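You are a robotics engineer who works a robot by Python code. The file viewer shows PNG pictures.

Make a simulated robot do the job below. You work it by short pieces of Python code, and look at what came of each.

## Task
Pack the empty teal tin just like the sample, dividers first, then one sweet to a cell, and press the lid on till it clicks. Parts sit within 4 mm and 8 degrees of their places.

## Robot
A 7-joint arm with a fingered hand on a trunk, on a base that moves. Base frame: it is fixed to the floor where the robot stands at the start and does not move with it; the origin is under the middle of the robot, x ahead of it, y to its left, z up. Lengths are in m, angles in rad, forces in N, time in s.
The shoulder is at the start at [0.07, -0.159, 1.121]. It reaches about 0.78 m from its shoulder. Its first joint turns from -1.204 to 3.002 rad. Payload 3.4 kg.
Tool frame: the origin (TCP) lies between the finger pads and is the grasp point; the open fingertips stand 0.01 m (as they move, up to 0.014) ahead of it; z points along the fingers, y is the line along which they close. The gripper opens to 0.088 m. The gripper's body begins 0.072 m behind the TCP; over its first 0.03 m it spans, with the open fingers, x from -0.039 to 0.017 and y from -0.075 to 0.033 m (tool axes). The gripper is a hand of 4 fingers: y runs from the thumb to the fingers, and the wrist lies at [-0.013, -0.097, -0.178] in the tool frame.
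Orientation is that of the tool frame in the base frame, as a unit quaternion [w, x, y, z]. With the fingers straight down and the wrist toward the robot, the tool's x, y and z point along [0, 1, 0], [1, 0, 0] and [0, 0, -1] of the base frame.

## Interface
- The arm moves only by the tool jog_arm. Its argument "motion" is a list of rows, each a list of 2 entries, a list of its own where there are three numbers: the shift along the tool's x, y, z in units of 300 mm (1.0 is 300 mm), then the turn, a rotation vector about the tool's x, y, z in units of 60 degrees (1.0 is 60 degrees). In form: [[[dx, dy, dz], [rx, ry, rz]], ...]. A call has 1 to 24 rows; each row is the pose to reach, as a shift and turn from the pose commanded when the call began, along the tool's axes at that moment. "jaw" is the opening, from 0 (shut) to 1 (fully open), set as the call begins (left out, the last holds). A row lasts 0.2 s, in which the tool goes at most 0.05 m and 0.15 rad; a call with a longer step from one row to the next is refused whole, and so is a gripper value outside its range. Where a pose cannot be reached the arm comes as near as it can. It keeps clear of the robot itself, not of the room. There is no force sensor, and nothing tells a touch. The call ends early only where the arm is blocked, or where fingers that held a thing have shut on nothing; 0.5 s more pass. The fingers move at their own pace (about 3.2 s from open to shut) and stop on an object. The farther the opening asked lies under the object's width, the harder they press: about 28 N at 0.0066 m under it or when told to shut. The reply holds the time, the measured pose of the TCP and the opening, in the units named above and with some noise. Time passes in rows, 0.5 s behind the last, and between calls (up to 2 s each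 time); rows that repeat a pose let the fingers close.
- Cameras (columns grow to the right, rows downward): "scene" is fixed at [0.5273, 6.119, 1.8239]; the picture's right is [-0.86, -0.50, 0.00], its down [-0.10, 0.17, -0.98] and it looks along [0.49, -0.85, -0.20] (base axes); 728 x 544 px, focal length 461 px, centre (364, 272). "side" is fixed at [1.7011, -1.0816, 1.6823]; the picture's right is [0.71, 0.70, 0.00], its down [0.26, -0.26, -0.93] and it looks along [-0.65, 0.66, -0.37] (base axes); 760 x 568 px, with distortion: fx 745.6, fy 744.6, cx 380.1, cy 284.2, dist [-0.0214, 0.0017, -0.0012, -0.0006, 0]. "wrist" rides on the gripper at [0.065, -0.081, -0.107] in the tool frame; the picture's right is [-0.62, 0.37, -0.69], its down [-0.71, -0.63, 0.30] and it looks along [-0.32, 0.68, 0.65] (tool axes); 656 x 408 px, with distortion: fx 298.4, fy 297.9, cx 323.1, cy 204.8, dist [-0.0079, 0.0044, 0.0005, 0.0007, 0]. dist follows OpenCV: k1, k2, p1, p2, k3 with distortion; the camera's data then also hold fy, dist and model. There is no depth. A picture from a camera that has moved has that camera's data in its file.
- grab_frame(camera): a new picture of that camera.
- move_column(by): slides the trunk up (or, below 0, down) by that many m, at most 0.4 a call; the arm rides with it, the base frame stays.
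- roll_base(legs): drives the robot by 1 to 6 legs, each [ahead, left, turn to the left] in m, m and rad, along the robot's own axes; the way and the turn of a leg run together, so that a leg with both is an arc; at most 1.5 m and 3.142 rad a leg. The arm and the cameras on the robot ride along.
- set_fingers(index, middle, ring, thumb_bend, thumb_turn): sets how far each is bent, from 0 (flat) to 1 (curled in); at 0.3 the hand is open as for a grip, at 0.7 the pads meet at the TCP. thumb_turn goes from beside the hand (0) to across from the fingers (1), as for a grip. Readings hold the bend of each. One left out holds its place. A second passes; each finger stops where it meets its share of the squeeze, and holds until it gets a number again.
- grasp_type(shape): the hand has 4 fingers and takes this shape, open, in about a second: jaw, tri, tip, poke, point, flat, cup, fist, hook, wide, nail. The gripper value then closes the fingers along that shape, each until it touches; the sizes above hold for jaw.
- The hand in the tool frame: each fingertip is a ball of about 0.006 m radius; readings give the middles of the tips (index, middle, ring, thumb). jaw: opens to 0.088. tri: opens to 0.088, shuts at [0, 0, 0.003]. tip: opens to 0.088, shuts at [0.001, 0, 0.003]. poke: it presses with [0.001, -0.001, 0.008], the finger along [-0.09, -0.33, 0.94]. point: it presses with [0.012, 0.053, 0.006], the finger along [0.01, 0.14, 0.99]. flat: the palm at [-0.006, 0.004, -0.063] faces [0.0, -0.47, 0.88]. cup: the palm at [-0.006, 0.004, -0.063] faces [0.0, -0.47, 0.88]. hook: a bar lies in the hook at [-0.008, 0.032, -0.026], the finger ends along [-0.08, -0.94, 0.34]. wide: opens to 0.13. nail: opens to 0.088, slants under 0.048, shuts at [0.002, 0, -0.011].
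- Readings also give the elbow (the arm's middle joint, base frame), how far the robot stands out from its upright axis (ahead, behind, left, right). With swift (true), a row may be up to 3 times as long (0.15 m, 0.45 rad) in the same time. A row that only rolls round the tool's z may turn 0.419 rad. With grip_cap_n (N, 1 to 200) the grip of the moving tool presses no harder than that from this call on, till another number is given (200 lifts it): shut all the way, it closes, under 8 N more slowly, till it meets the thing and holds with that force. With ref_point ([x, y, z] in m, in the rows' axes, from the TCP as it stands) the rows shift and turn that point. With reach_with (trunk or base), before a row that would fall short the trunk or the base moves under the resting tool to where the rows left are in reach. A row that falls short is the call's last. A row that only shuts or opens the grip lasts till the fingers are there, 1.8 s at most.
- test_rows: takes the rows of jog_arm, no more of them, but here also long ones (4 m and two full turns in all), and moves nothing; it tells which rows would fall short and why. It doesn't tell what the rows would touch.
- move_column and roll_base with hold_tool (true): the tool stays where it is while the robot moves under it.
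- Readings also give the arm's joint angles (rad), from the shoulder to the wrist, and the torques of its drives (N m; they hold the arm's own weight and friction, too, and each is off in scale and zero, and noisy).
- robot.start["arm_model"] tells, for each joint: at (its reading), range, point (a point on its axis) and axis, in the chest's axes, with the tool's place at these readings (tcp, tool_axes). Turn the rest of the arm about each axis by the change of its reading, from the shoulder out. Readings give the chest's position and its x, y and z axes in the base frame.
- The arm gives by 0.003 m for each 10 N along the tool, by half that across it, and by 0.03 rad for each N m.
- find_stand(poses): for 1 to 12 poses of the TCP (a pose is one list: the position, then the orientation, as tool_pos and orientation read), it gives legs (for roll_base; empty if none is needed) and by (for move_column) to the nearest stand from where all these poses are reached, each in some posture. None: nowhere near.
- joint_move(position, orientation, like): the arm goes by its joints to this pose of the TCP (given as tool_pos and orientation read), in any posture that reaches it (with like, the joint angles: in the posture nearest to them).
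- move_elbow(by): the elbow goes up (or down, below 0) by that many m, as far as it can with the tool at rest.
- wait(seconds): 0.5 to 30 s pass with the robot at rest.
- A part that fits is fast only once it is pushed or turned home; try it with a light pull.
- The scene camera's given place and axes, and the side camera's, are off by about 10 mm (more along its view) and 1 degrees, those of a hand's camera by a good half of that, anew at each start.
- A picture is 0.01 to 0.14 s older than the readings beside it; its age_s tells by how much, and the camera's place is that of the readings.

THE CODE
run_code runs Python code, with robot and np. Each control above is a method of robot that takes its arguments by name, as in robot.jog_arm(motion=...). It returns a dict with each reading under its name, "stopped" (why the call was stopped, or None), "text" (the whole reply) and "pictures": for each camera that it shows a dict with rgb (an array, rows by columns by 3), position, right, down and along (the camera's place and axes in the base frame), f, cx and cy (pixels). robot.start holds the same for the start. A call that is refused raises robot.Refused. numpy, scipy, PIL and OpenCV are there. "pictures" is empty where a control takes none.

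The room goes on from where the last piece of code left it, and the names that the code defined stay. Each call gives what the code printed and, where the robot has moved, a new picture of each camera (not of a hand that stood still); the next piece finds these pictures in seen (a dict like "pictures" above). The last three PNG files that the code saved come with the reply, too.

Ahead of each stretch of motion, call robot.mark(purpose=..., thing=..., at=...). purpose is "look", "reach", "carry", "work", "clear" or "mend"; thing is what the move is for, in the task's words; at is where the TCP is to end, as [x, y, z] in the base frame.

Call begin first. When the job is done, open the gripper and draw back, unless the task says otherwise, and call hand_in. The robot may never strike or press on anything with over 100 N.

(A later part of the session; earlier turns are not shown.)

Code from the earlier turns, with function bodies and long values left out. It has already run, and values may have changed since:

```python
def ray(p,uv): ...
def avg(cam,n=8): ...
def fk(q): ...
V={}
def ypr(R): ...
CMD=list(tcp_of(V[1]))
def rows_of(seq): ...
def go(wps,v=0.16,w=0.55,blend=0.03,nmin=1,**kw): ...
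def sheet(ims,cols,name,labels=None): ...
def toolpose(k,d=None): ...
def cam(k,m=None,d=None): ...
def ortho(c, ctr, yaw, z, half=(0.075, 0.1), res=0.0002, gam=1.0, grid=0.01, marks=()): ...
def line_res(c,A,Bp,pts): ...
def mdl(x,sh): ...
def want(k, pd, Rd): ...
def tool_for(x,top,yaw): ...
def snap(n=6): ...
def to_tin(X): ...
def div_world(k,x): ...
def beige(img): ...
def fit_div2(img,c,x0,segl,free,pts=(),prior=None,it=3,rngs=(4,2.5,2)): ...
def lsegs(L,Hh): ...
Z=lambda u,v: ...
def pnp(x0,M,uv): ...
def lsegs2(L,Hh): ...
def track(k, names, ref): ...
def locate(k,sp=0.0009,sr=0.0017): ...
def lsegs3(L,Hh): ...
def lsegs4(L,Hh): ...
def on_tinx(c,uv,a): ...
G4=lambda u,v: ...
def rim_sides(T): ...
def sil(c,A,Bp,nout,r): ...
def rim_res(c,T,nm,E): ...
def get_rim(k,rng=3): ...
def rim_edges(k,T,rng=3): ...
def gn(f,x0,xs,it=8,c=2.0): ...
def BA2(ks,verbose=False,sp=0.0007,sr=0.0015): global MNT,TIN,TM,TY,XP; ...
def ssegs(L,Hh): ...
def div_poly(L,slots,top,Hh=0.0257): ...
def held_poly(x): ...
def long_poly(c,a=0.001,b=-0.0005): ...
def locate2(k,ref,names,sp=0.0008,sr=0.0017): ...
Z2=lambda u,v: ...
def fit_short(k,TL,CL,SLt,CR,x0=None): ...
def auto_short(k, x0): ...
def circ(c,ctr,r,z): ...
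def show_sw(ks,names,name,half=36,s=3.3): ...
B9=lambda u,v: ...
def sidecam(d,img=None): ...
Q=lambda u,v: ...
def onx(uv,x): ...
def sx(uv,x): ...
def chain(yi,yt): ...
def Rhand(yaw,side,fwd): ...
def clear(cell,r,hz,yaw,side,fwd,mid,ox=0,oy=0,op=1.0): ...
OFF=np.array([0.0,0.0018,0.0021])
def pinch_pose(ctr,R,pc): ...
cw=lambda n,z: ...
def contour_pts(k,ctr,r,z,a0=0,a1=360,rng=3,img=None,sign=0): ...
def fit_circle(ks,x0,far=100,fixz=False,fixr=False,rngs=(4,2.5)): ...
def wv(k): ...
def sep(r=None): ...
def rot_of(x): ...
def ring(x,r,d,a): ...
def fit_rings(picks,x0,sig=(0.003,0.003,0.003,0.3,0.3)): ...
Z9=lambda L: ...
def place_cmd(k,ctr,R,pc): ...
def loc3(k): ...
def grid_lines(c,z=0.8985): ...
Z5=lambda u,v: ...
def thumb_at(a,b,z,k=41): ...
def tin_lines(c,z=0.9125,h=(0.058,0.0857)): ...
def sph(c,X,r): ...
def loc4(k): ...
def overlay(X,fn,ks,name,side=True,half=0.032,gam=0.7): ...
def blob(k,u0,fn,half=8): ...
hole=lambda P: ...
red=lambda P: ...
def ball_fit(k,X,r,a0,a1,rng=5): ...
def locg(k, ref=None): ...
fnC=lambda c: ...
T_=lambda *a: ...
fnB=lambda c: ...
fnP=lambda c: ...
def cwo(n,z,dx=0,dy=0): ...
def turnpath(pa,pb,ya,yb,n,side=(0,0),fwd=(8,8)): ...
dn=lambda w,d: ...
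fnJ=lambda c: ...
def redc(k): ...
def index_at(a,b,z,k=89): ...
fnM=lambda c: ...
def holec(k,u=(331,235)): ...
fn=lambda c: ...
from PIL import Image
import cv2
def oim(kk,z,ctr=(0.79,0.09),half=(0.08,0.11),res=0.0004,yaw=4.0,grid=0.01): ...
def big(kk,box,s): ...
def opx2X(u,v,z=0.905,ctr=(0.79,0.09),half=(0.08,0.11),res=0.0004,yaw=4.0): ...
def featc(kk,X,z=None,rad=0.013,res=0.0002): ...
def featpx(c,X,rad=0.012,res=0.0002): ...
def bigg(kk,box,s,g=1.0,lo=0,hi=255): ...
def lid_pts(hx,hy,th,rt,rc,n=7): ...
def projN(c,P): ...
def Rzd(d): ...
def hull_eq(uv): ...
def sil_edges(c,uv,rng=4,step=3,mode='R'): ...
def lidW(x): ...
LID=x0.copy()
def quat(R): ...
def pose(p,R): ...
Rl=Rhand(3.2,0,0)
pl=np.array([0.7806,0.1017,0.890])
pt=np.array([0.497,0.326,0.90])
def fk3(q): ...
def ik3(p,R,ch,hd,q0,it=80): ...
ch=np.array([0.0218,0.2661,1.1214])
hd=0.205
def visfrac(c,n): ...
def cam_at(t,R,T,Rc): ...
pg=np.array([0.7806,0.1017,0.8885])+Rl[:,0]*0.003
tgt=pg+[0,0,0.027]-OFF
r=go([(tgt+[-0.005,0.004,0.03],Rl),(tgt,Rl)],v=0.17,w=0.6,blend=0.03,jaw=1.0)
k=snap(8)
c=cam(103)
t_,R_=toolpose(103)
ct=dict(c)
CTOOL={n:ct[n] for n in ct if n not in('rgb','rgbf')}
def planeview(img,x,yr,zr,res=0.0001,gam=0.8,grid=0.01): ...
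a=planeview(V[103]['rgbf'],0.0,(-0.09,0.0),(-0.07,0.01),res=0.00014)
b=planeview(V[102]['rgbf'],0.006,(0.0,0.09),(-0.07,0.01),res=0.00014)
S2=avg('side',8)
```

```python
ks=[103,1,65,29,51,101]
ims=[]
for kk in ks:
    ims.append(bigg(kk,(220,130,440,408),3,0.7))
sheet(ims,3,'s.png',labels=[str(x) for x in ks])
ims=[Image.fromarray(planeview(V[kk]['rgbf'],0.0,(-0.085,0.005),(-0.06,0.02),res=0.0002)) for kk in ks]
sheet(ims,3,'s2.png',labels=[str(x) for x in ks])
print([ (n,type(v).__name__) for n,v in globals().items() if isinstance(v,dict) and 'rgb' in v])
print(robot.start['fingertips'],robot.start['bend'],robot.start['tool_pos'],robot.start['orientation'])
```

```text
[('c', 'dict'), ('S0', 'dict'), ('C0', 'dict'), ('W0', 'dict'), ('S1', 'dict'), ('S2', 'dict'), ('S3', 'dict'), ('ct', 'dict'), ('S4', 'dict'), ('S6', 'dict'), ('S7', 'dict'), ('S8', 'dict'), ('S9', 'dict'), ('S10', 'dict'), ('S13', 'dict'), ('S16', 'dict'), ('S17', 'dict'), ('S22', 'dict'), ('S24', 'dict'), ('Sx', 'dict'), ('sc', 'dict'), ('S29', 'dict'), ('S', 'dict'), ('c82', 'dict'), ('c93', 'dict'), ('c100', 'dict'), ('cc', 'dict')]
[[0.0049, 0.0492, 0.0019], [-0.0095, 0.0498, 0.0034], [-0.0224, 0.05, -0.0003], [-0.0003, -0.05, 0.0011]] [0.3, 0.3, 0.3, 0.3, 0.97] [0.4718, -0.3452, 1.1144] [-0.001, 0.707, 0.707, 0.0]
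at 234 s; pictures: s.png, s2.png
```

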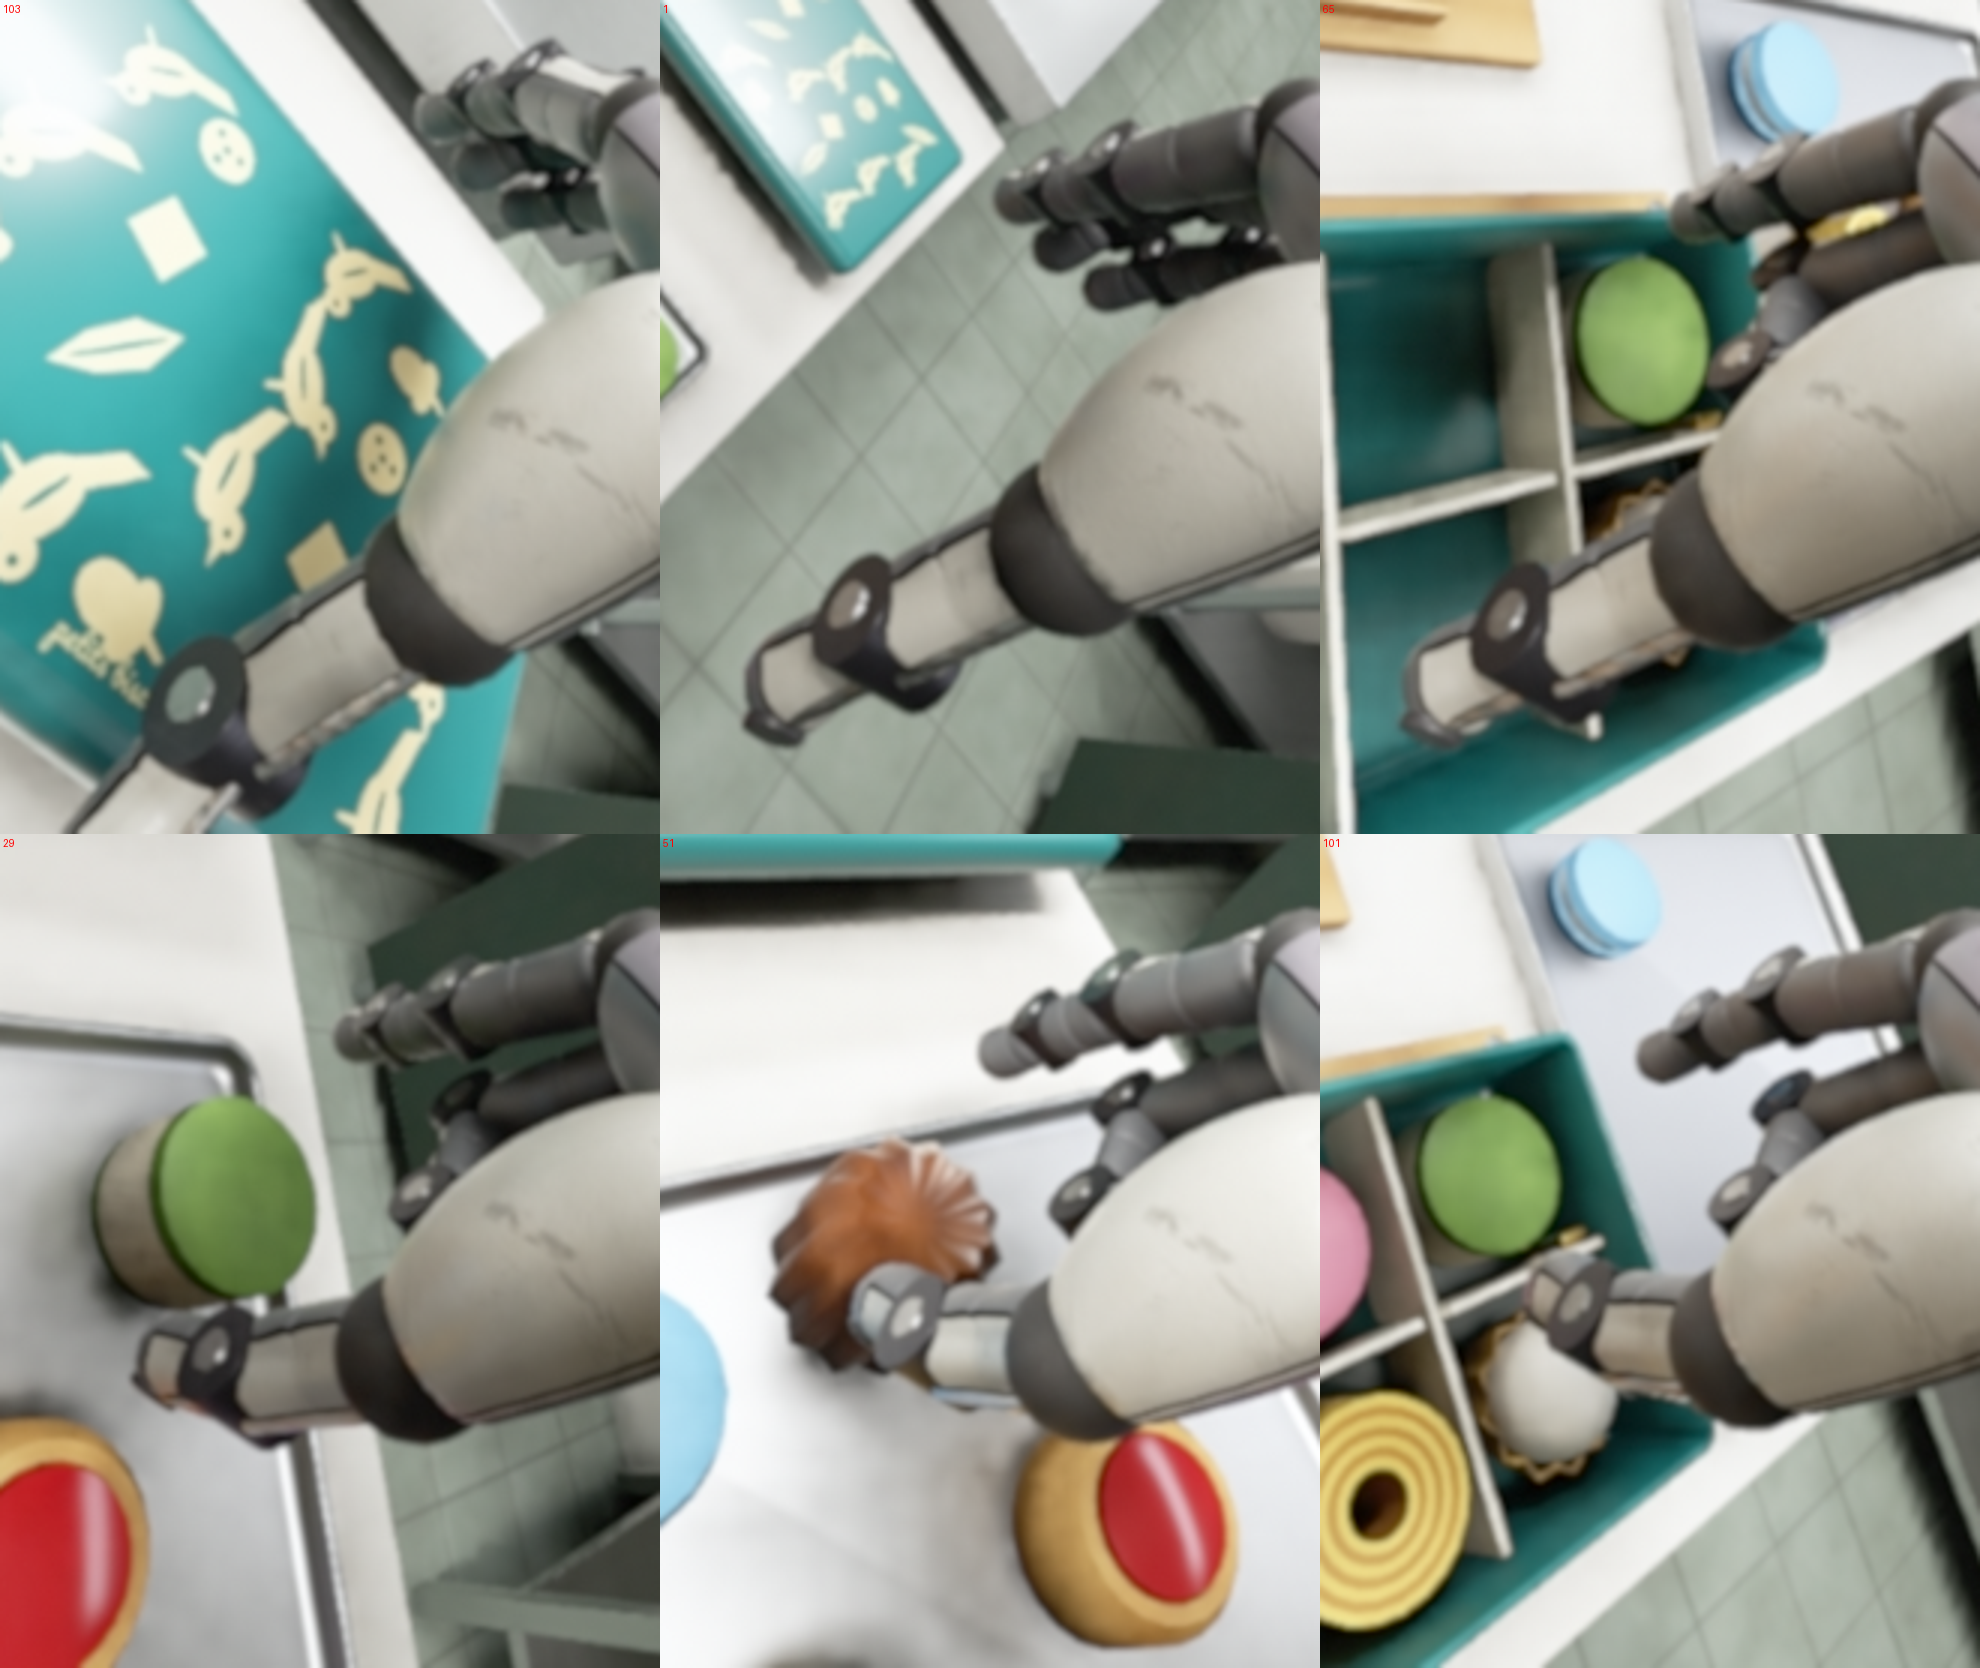

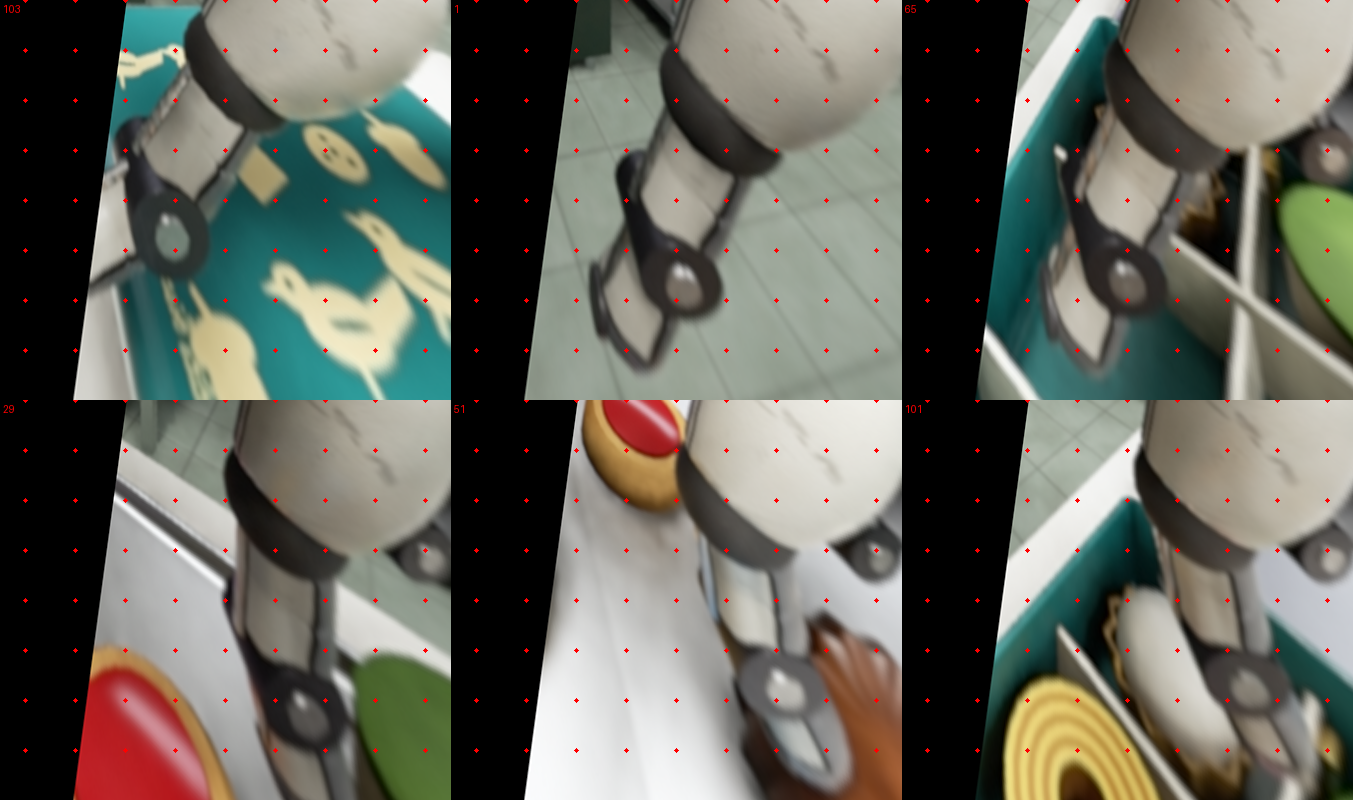

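```python
r=robot.set_fingers(index=0.05,middle=0.07,ring=0.05,thumb_bend=0.22); last=r
print(r['bend'],r['fingertips'],r['tool_pos'],r['gripper_width'])
k=snap(8)
Sa=avg('side',8)
Image.fromarray(np.clip(Sa['rgbf'],0,255).astype(np.uint8)).crop((395,290,515,400)).resize((1200,1100),Image.BICUBIC).save('s2.png')
sheet([bigg(kk,(220,110,460,408),3,0.7) for kk in (103,k)],2,'s.png')
```

```text
[0.06, 0.17, 0.1, 0.21, 1.0] [[0.009, 0.0762, -0.0147], [-0.0086, 0.068, -0.0039], [-0.0262, 0.073, -0.0125], [-0.0119, -0.0535, -0.0019]] [0.78, 0.1054, 0.9136] 0.1173
view 104
at 235 s; pictures: scene, wrist, side, s2.png, s.png
```

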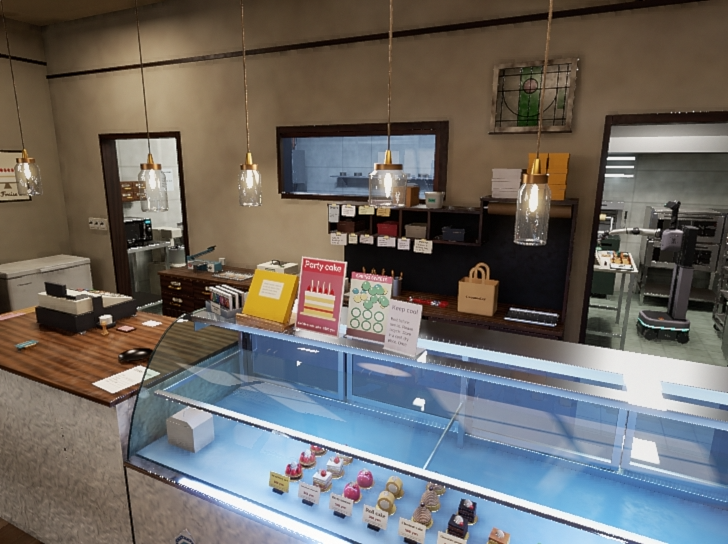

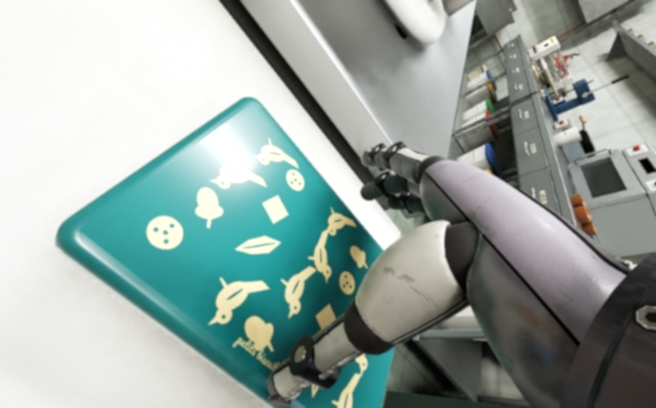

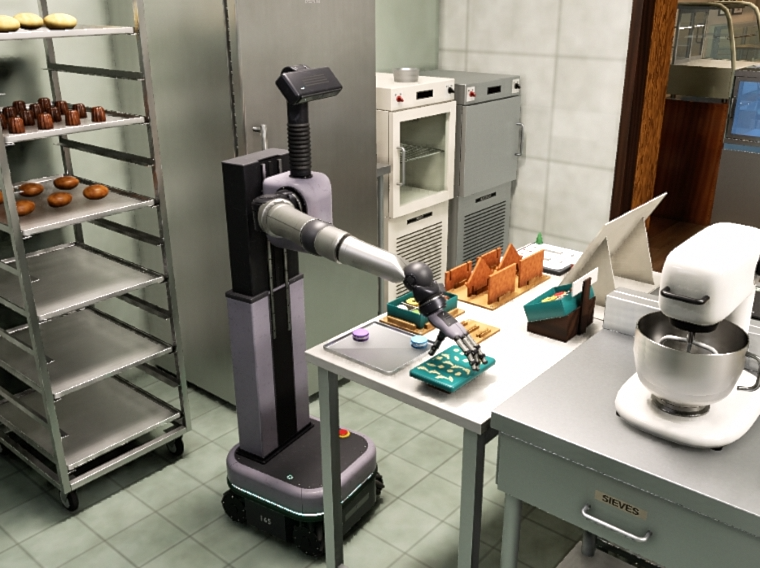

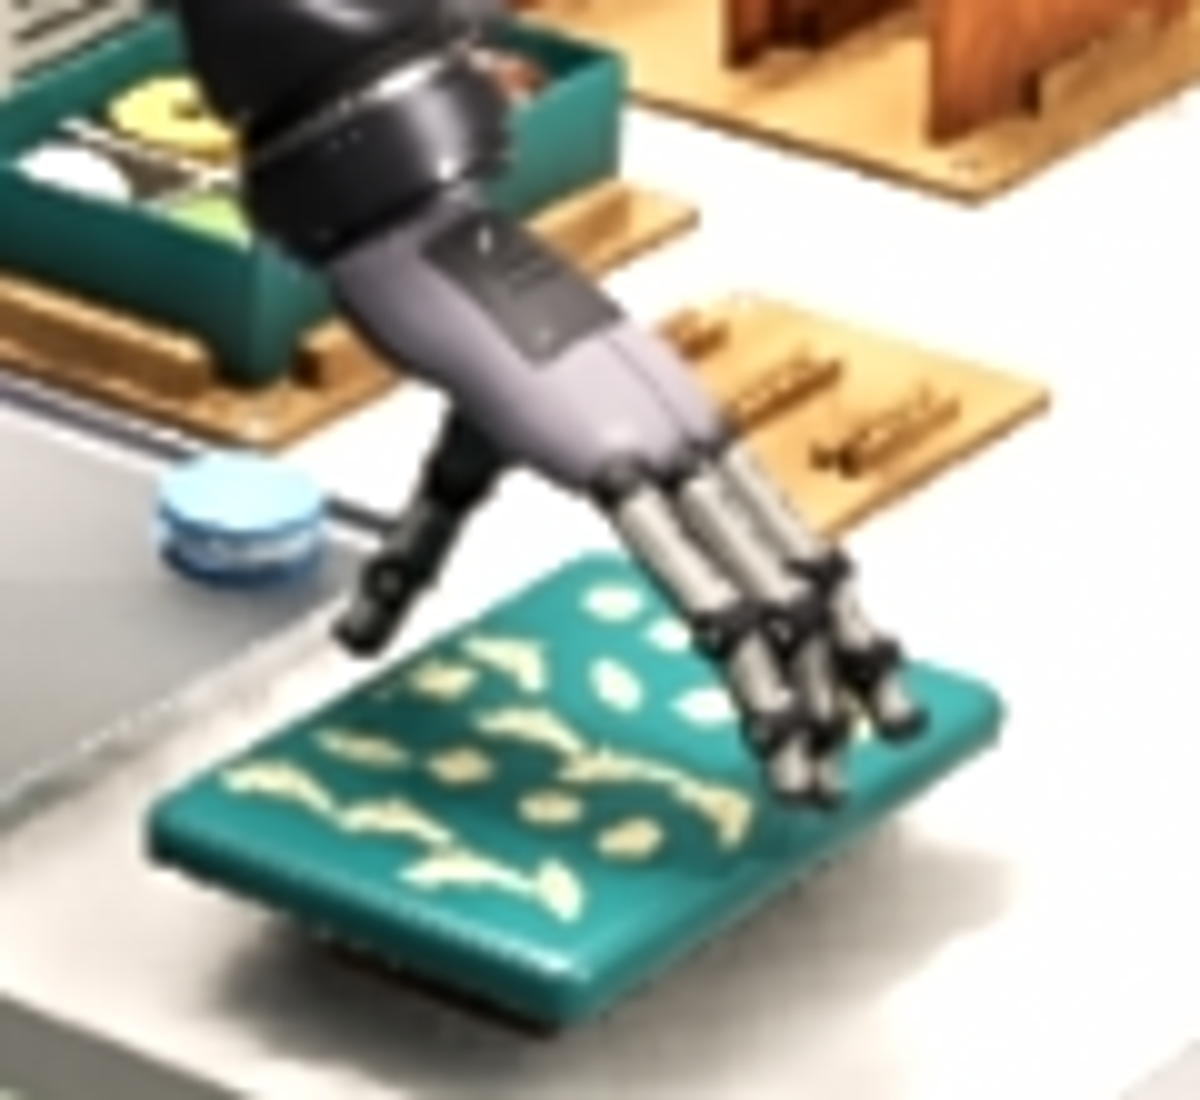

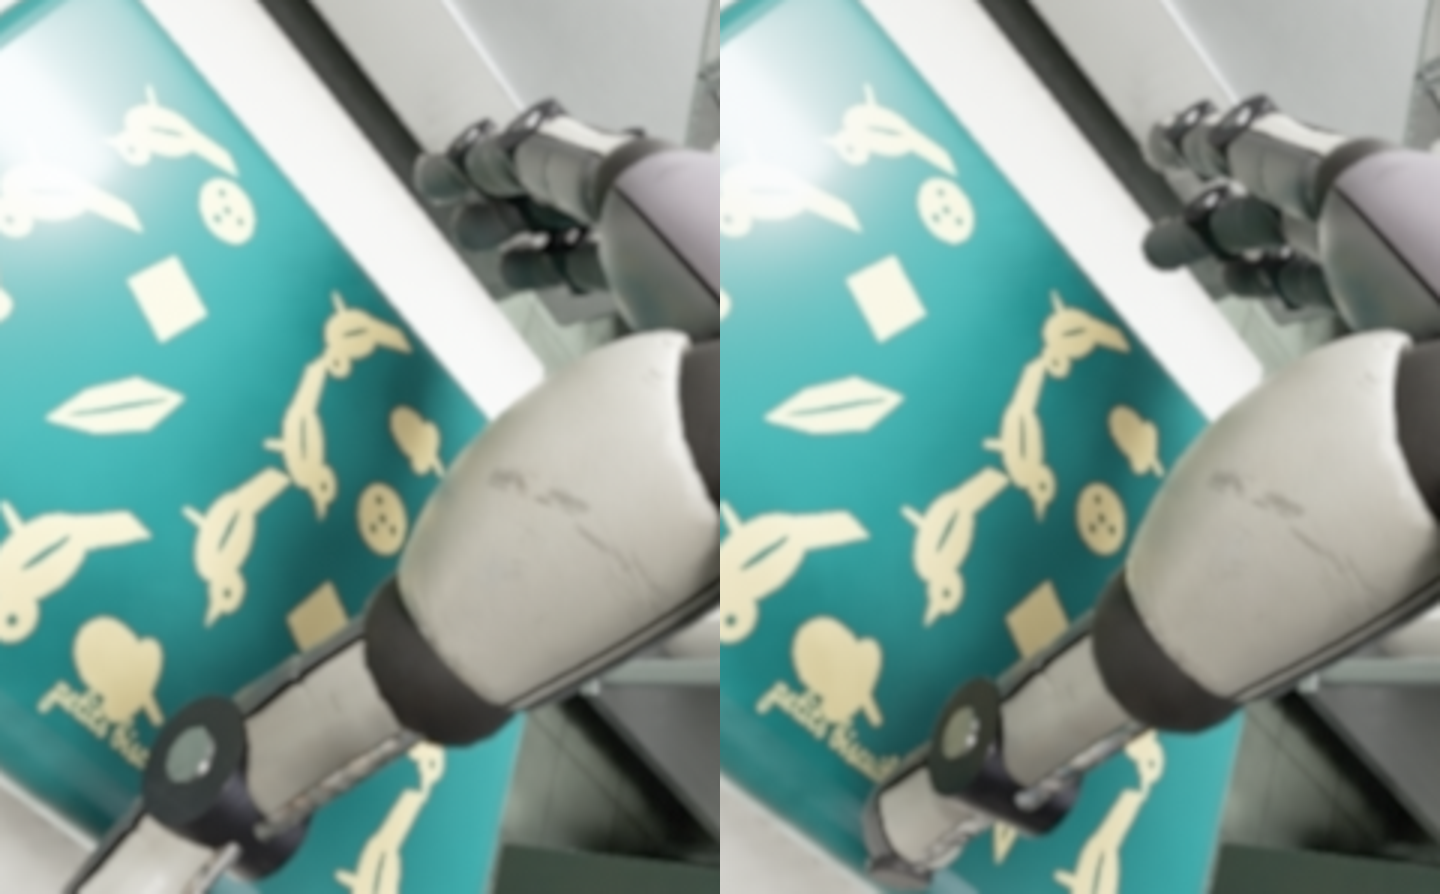

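```python
Rg=Rhand(3.2,0,-7.5); print(Rg)
uh=Rzd(3.2)@np.array([1,0,0]); vh=Rzd(3.2)@np.array([0,1,0])
LC=np.array([0.7811,0.1015,0.9045])
pg=LC-uh*0.0162+vh*0.003+[0,0,-0.006]
OFF2=np.array([-0.0016,0.0025,0.0021])
for dx in (0,0.004,0.008,-0.03):
    s2=[(pg-OFF2+[dx,0,0.02],Rg),(pg-OFF2+[dx,0,0.0],Rg),(pg-OFF2+[dx,0,-0.003],Rg),(pg-OFF2+[dx,0,0.03],Rg)]
    print(dx,robot.test_rows(motion=rows_of(s2))['text'][:330].split('\n')[0])
q0=np.array(last['joint angles'])
for d in (0,0.02,0.04):
    q,e=ik3(pg,Rg,ch+[d,0,0],hd,q0); print(d,q.round(2),e)
    for s_ in np.linspace(0,1,12): q,e=ik3(pg+(pt-pl)*s_+[0,0,0.03],Rg,ch+[d,0,0],hd,q)
    print('  tin',q.round(2),e)
```

```text
[[-0.0558  0.9899  0.1303]
 [ 0.9984  0.0553  0.0073]
 [ 0.      0.1305 -0.9914]]
0 every row is in reach
0.004 every row is in reach
0.008 every row is in reach
-0.03 every row is in reach
0 [ 1.77  0.71  0.91  1.    1.56  0.51 -2.53] 4.679927551032407e-06
  tin [ 2.12  0.55  0.96  2.23  0.96  1.26 -1.16] 1.0446451210385982e-07
0.02 [ 1.87  0.76  0.8   1.16  1.46  0.49 -2.36] 8.162006742037552e-06
  tin [ 2.15  0.53  0.95  2.3   0.97  1.28 -1.09] 1.0428424666184571e-07
0.04 [ 1.95  0.8   0.71  1.3   1.35  0.48 -2.21] 7.727362607363036e-06
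  tin [ 2.17  0.5   0.95  2.36  0.98  1.31 -1.03] 1.0303552747191747e-07
at 235 s; pictures: scene, wrist, side
```

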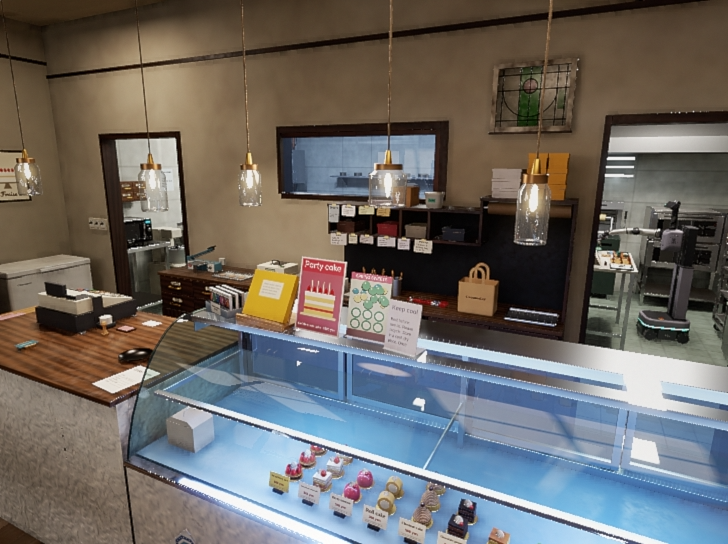

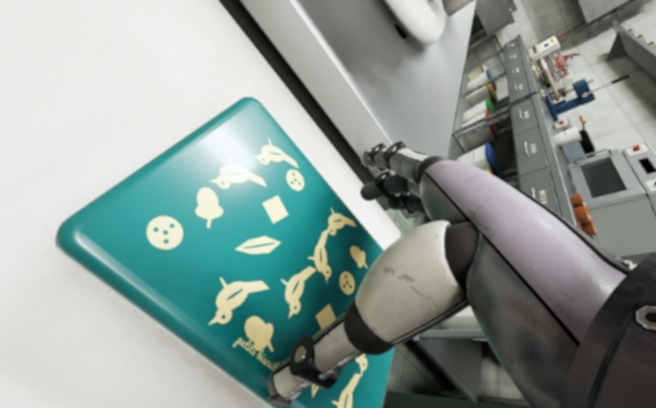

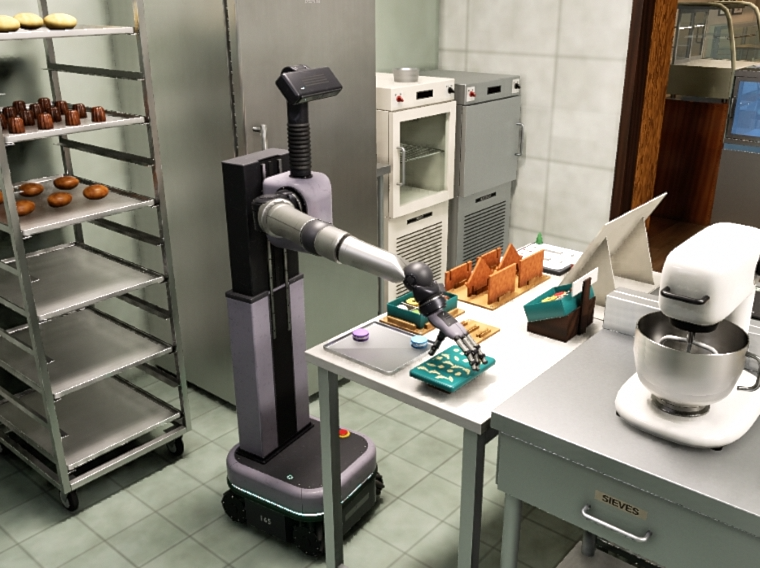

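```python
robot.mark(purpose='reach',thing='lid',at=[float(x) for x in pg])
r=robot.set_fingers(index=0.0,middle=0.03,ring=0.0); last=r
print(r['bend'],r['fingertips'])
r=go([(pg-OFF2+[0,0,0.011],Rg)],v=0.06,w=0.25,nmin=4)
k=snap(8)
def tipsL(k,r=None,C=None,yaw=None):
    r=last if r is None else r; t,R=toolpose(k); C=LC if C is None else C
    return np.round(((np.array(r['fingertips'])@R.T+t)-C)@Rzd(3.2 if yaw is None else yaw)*1000,1)
print(tipsL(k))
Sa=avg('side',8)
Image.fromarray(np.clip(Sa['rgbf'],0,255).astype(np.uint8)).crop((395,290,515,400)).resize((1200,1100),Image.BICUBIC).save('s2.png')
ortho(cam(k),LC[:2],3.2,0.9045,half=(0.08,0.11),res=0.00018).save('o.png')
```

```text
[0.0, 0.07, 0.0, 0.26, 1.0] [[0.0105, 0.083, -0.0219], [-0.0087, 0.0817, -0.0101], [-0.0282, 0.0806, -0.0184], [-0.0119, -0.0535, -0.0019]]
stopped None | act [0.7677 0.1018 0.9087] [ 3.13 -7.21  0.34] | act-cmd mm [1.3 0.7 1.3] | w 0.123 bend [0.0, 0.03, 0.0, 0.25, 1.0]
  q [1.773, 0.721, 0.956, 0.99, 1.557, 0.557, -2.555] tau [13.73, -2.03, 4.54, -3.31, -0.02, -0.29, -0.02] chest [0.0217, 0.2659, 1.1208] 
  tips [[0.0103, 0.0812, -0.0214], [-0.0086, 0.0866, -0.0127], [-0.0274, 0.0819, -0.0201], [-0.0124, -0.0541, -0.0027]]
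view 105
[[ 64.5  11.2  35.6]
 [ 70.9  -7.7  27.7]
 [ 65.3 -26.5  34.4]
 [-67.4 -11.3   0.1]]
at 238 s; pictures: scene, wrist, side, s2.png, o.png
```

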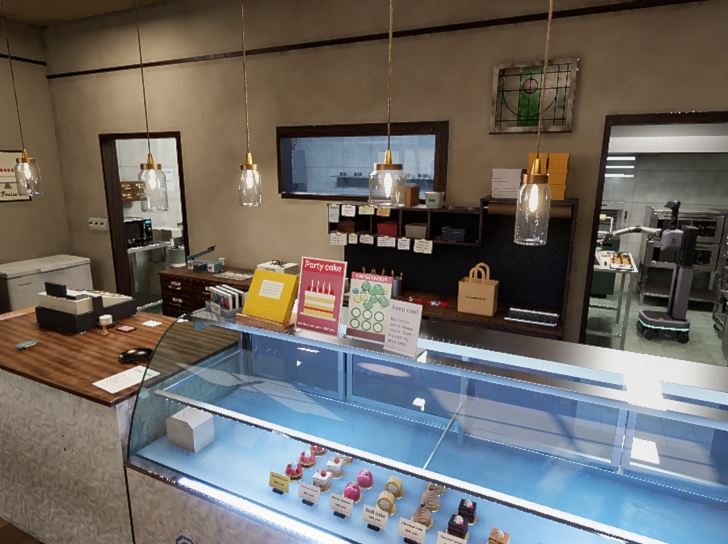

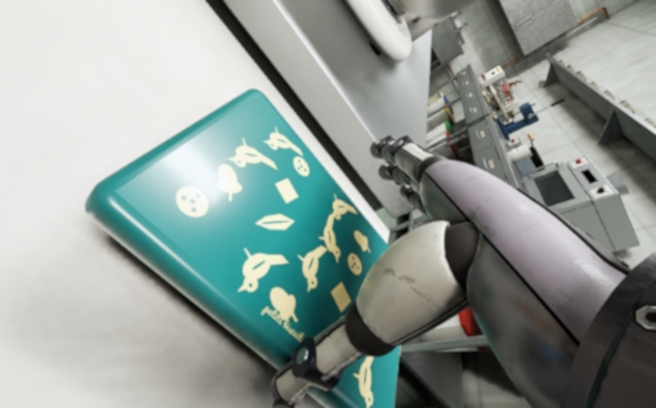

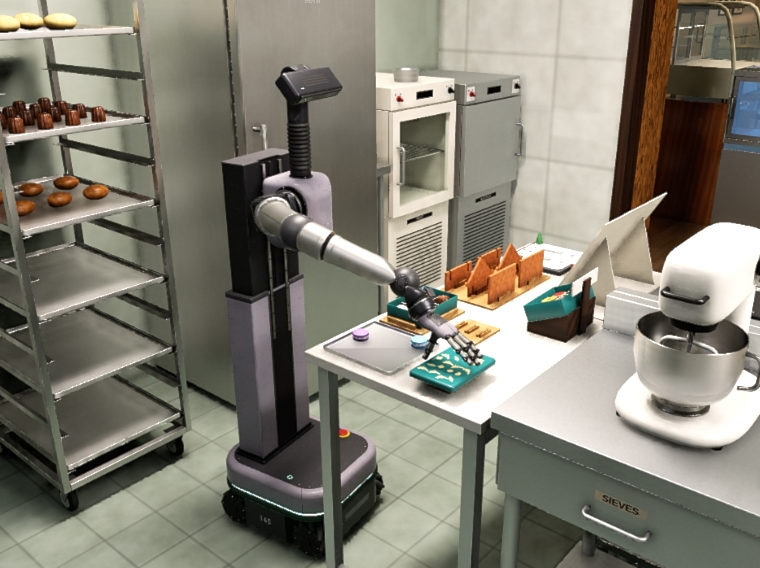

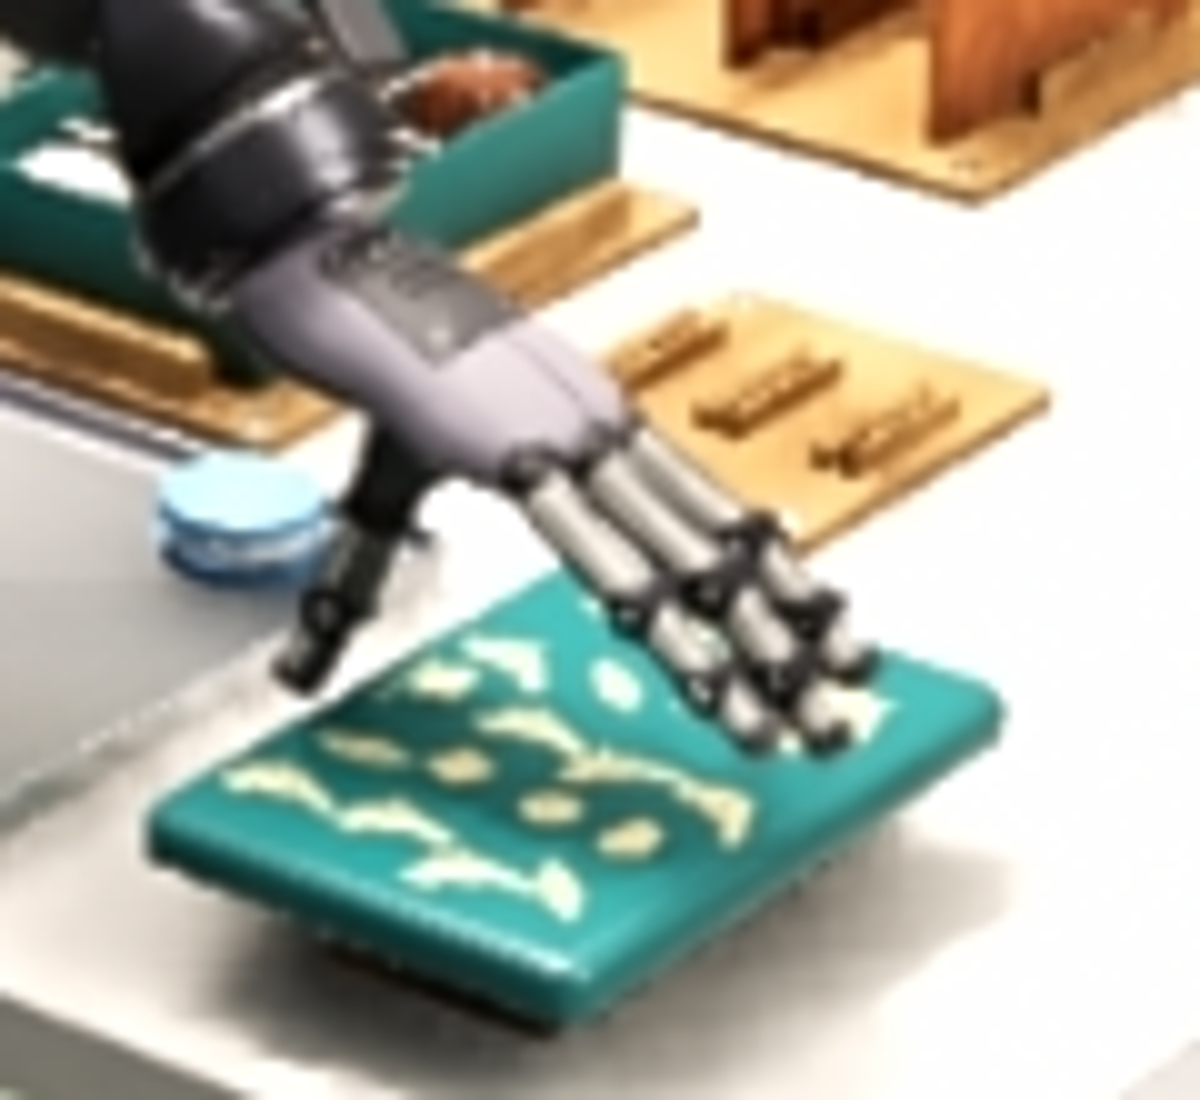

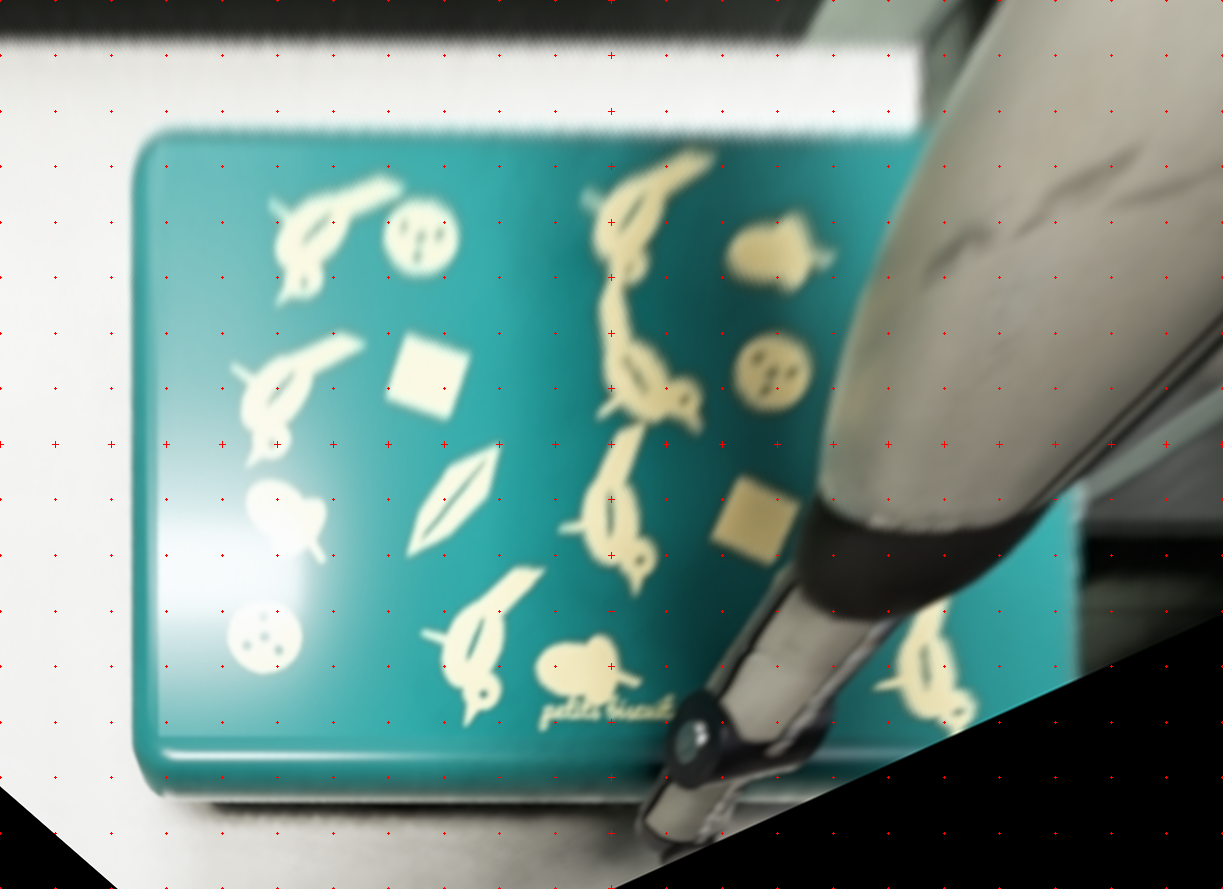

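```python
def raysph(uv,C,L):
    d=ray(CTOOL,uv); d=np.array(d[1] if isinstance(d,tuple) else d); d=d/np.linalg.norm(d); o=CTOOL['position']
    b=(C-o)@d; h=L*L-np.sum((o+b*d-C)**2)
    return [np.round((C-(o+(b+s*np.sqrt(max(h,0)))*d))*1000,1) for s in (-1,1)]
print(raysph((316,362),np.array([-0.012,-0.054,-0.0023]),0.0175))
print(raysph((294,343),np.array([0,-0.05,0.001]),0.0175))
print(raysph((296,374),np.array([0,-0.071,-0.0128]),0.0175))
Rg=Rhand(3.2,0,8); print(Rg)
pg=LC-uh*0.0165+vh*0.008+[0,0,-0.0085]
for dx in (0,-0.01,-0.02,-0.03,-0.04):
    s2=[(pg-OFF2+[dx,0,0.02],Rhand(3.2,0,0)),(pg-OFF2+[dx,0,0.012],Rg),(pg-OFF2+[dx,0,0.0],Rg),(pg-OFF2+[dx,0,-0.003],Rg),(pg-OFF2+[dx,0,0.03],Rg)]
    print(dx,robot.test_rows(motion=rows_of(s2))['text'][:330].split('\n')[0])
q0=np.array(last['joint angles'])
for d in (0,0.02,0.04,0.06,0.08):
    q,e=ik3(pg,Rg,ch+[d,0,0],hd,q0); print(d,q.round(2),e)
    for s_ in np.linspace(0,1,12): q,e=ik3(pg+(pt-pl)*s_+[0,0,0.03],Rg,ch+[d,0,0],hd,q)
    print('  tin',q.round(2),e)
```

```text
[array([-1.6, -8.9, 15. ]), array([  9.7, -14.6,   1.1])]
[array([-1. , -5.6, 16.5]), array([ 11.5, -13.1,  -1.9])]
[array([  2.1, -17.3,   7.1]), array([  2.1, -17.3,   7.1])]
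[[-0.0558  0.9887 -0.139 ]
 [ 0.9984  0.0553 -0.0078]
 [ 0.     -0.1392 -0.9903]]
0 would fall short: row 3, 4, 5 (row 3: joint 7 at its end (1 is at the shoulder); short by 0.007 m and 0.017 rad; another posture of the arm reaches the last pose; with reach_with the robot looks for a place from which the rows are in reach)
-0.01 every row is in reach
-0.02 every row is in reach
-0.03 every row is in reach
-0.04 every row is in reach
0 [ 1.54  0.43  1.37  0.33  1.74  0.97 -3.  ] 0.01755325679361044
  tin [ 1.88  0.64  1.26  2.05  1.21  1.34 -1.52] 8.074961221047e-08
0.02 [ 1.68  0.61  1.09  0.74  1.81  0.87 -2.86] 3.6254586218769345e-06
  tin [ 2.14  0.55  1.    2.13  1.32  1.16 -1.39] 1.1175725897687601e-07
0.04 [ 1.77  0.7   1.    0.96  1.76  0.83 -2.73] 1.239341807600685e-06
  tin [ 2.18  0.53  0.98  2.19  1.33  1.15 -1.32] 1.1281797645490442e-07
0.06 [ 1.84  0.77  0.94  1.13  1.69  0.81 -2.62] 5.695629961869271e-07
  tin [ 2.18  0.53  1.    2.26  1.32  1.19 -1.25] 1.0739764166059357e-07
0.08 [ 1.89  0.84  0.9   1.27  1.62  0.8  -2.53] 2.100345115116206e-06
  tin [ 2.18  0.53  1.03  2.32  1.31  1.22 -1.19] 1.019025130981418e-07
at 238 s; pictures: scene, wrist, side
```

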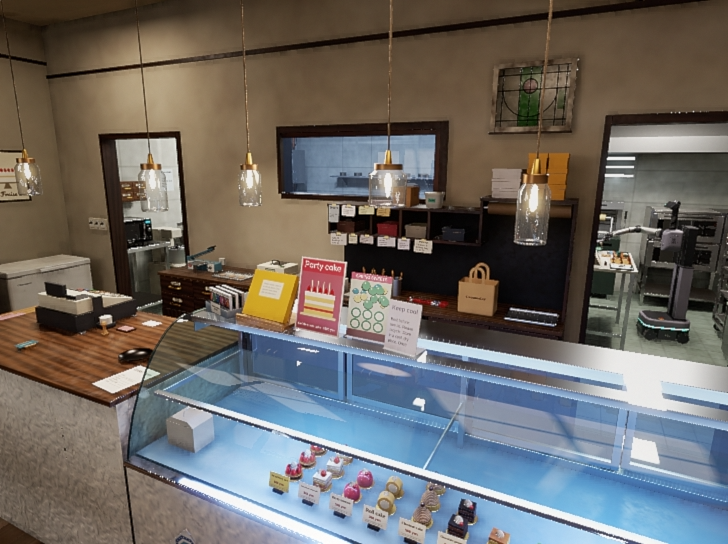

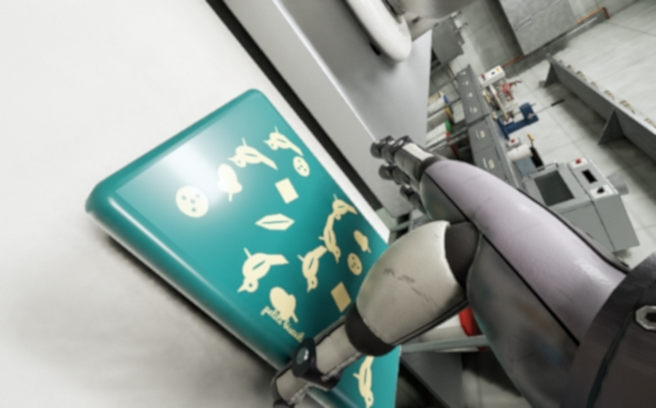

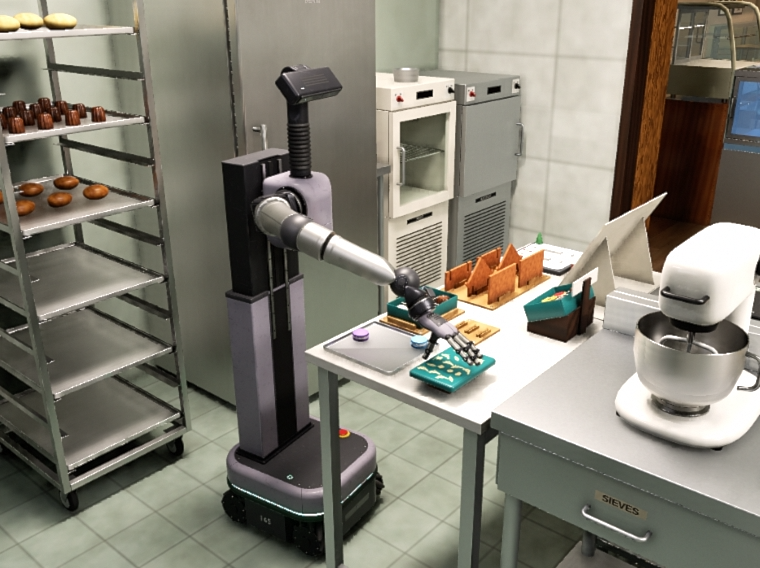

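```python
robot.mark(purpose='reach',thing='lid',at=[float(x) for x in pg])
r=go([(pg-OFF2*0.6+[0,0,0.016],Rg)],v=0.06,w=0.35,nmin=4)
tb,Rb=np.array(last['tool_pos']),None
r=robot.roll_base(legs=[[0.045,-0.01,0.0]],hold_tool=True); last=r
print(r['text'])
k=snap(8)
print(toolpose(k)[0],ypr(toolpose(k)[1]),CMD[0])
print(tipsL(k))
ortho(cam(k),LC[:2],3.2,0.9045,half=(0.08,0.11),res=0.00018).save('o.png')
```

```text
stopped None | act [0.7624 0.1094 0.9119] [ 3.26  7.86 -0.36] | act-cmd mm [-2.7  2.3  1.2] | w 0.1226 bend [0.0, 0.03, 0.0, 0.28, 1.0]
  q [1.613, 0.478, 1.244, 0.442, 1.812, 0.965, -3.028] tau [14.94, -0.96, 2.57, -2.46, 0.03, -0.27, 0.01] chest [0.022, 0.2668, 1.1204] 
  tips [[0.0103, 0.0812, -0.0214], [-0.0086, 0.0866, -0.0127], [-0.0277, 0.0816, -0.0183], [-0.0124, -0.0539, -0.0023]]
t: 245.1
tool_pos: [0.7622, 0.1095, 0.912]
orientation: [-0.048, 0.685, 0.725, -0.049]
gripper_width: 0.1226
shape: fingers
bend: [0.0, 0.03, 0.0, 0.28, 1.0]
fingertips: [[0.0103, 0.0812, -0.0214], [-0.0086, 0.0866, -0.0127], [-0.0285, 0.082, -0.0206], [-0.0124, -0.0539, -0.0023]]
joint angles: [1.672, 0.787, 1.316, 1.04, 1.503, 0.983, -2.677]
joint torques: [13.97, -0.91, 4.83, -1.42, -0.09, -0.2, 0.06]
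elbow: [0.4159, -0.0053, 1.1308]
trunk travel left (down, up): [-0.74, 0.1]
robot x, y, heading: [0.06, 0.2651, 0.205]
stands out: [0.743, 0.25, 0.248, 0.406]
chest position: [0.0661, 0.2656, 1.1173]
chest axes: [[0.9789, 0.2045, -0.0007], [-0.2045, 0.9789, 0.0017], [0.001, -0.0015, 1.0]]
view 106
[0.7613 0.1086 0.9131] [ 3.152   7.8633 -0.421 ] [0.7651 0.1071 0.9107]
[[ 64.   18.4  18.7]
 [ 68.2  -0.5   9.3]
 [ 64.7 -20.4  17.8]
 [-72.4  -4.1  18.3]]
at 245 s; pictures: scene, wrist, side, o.png
```

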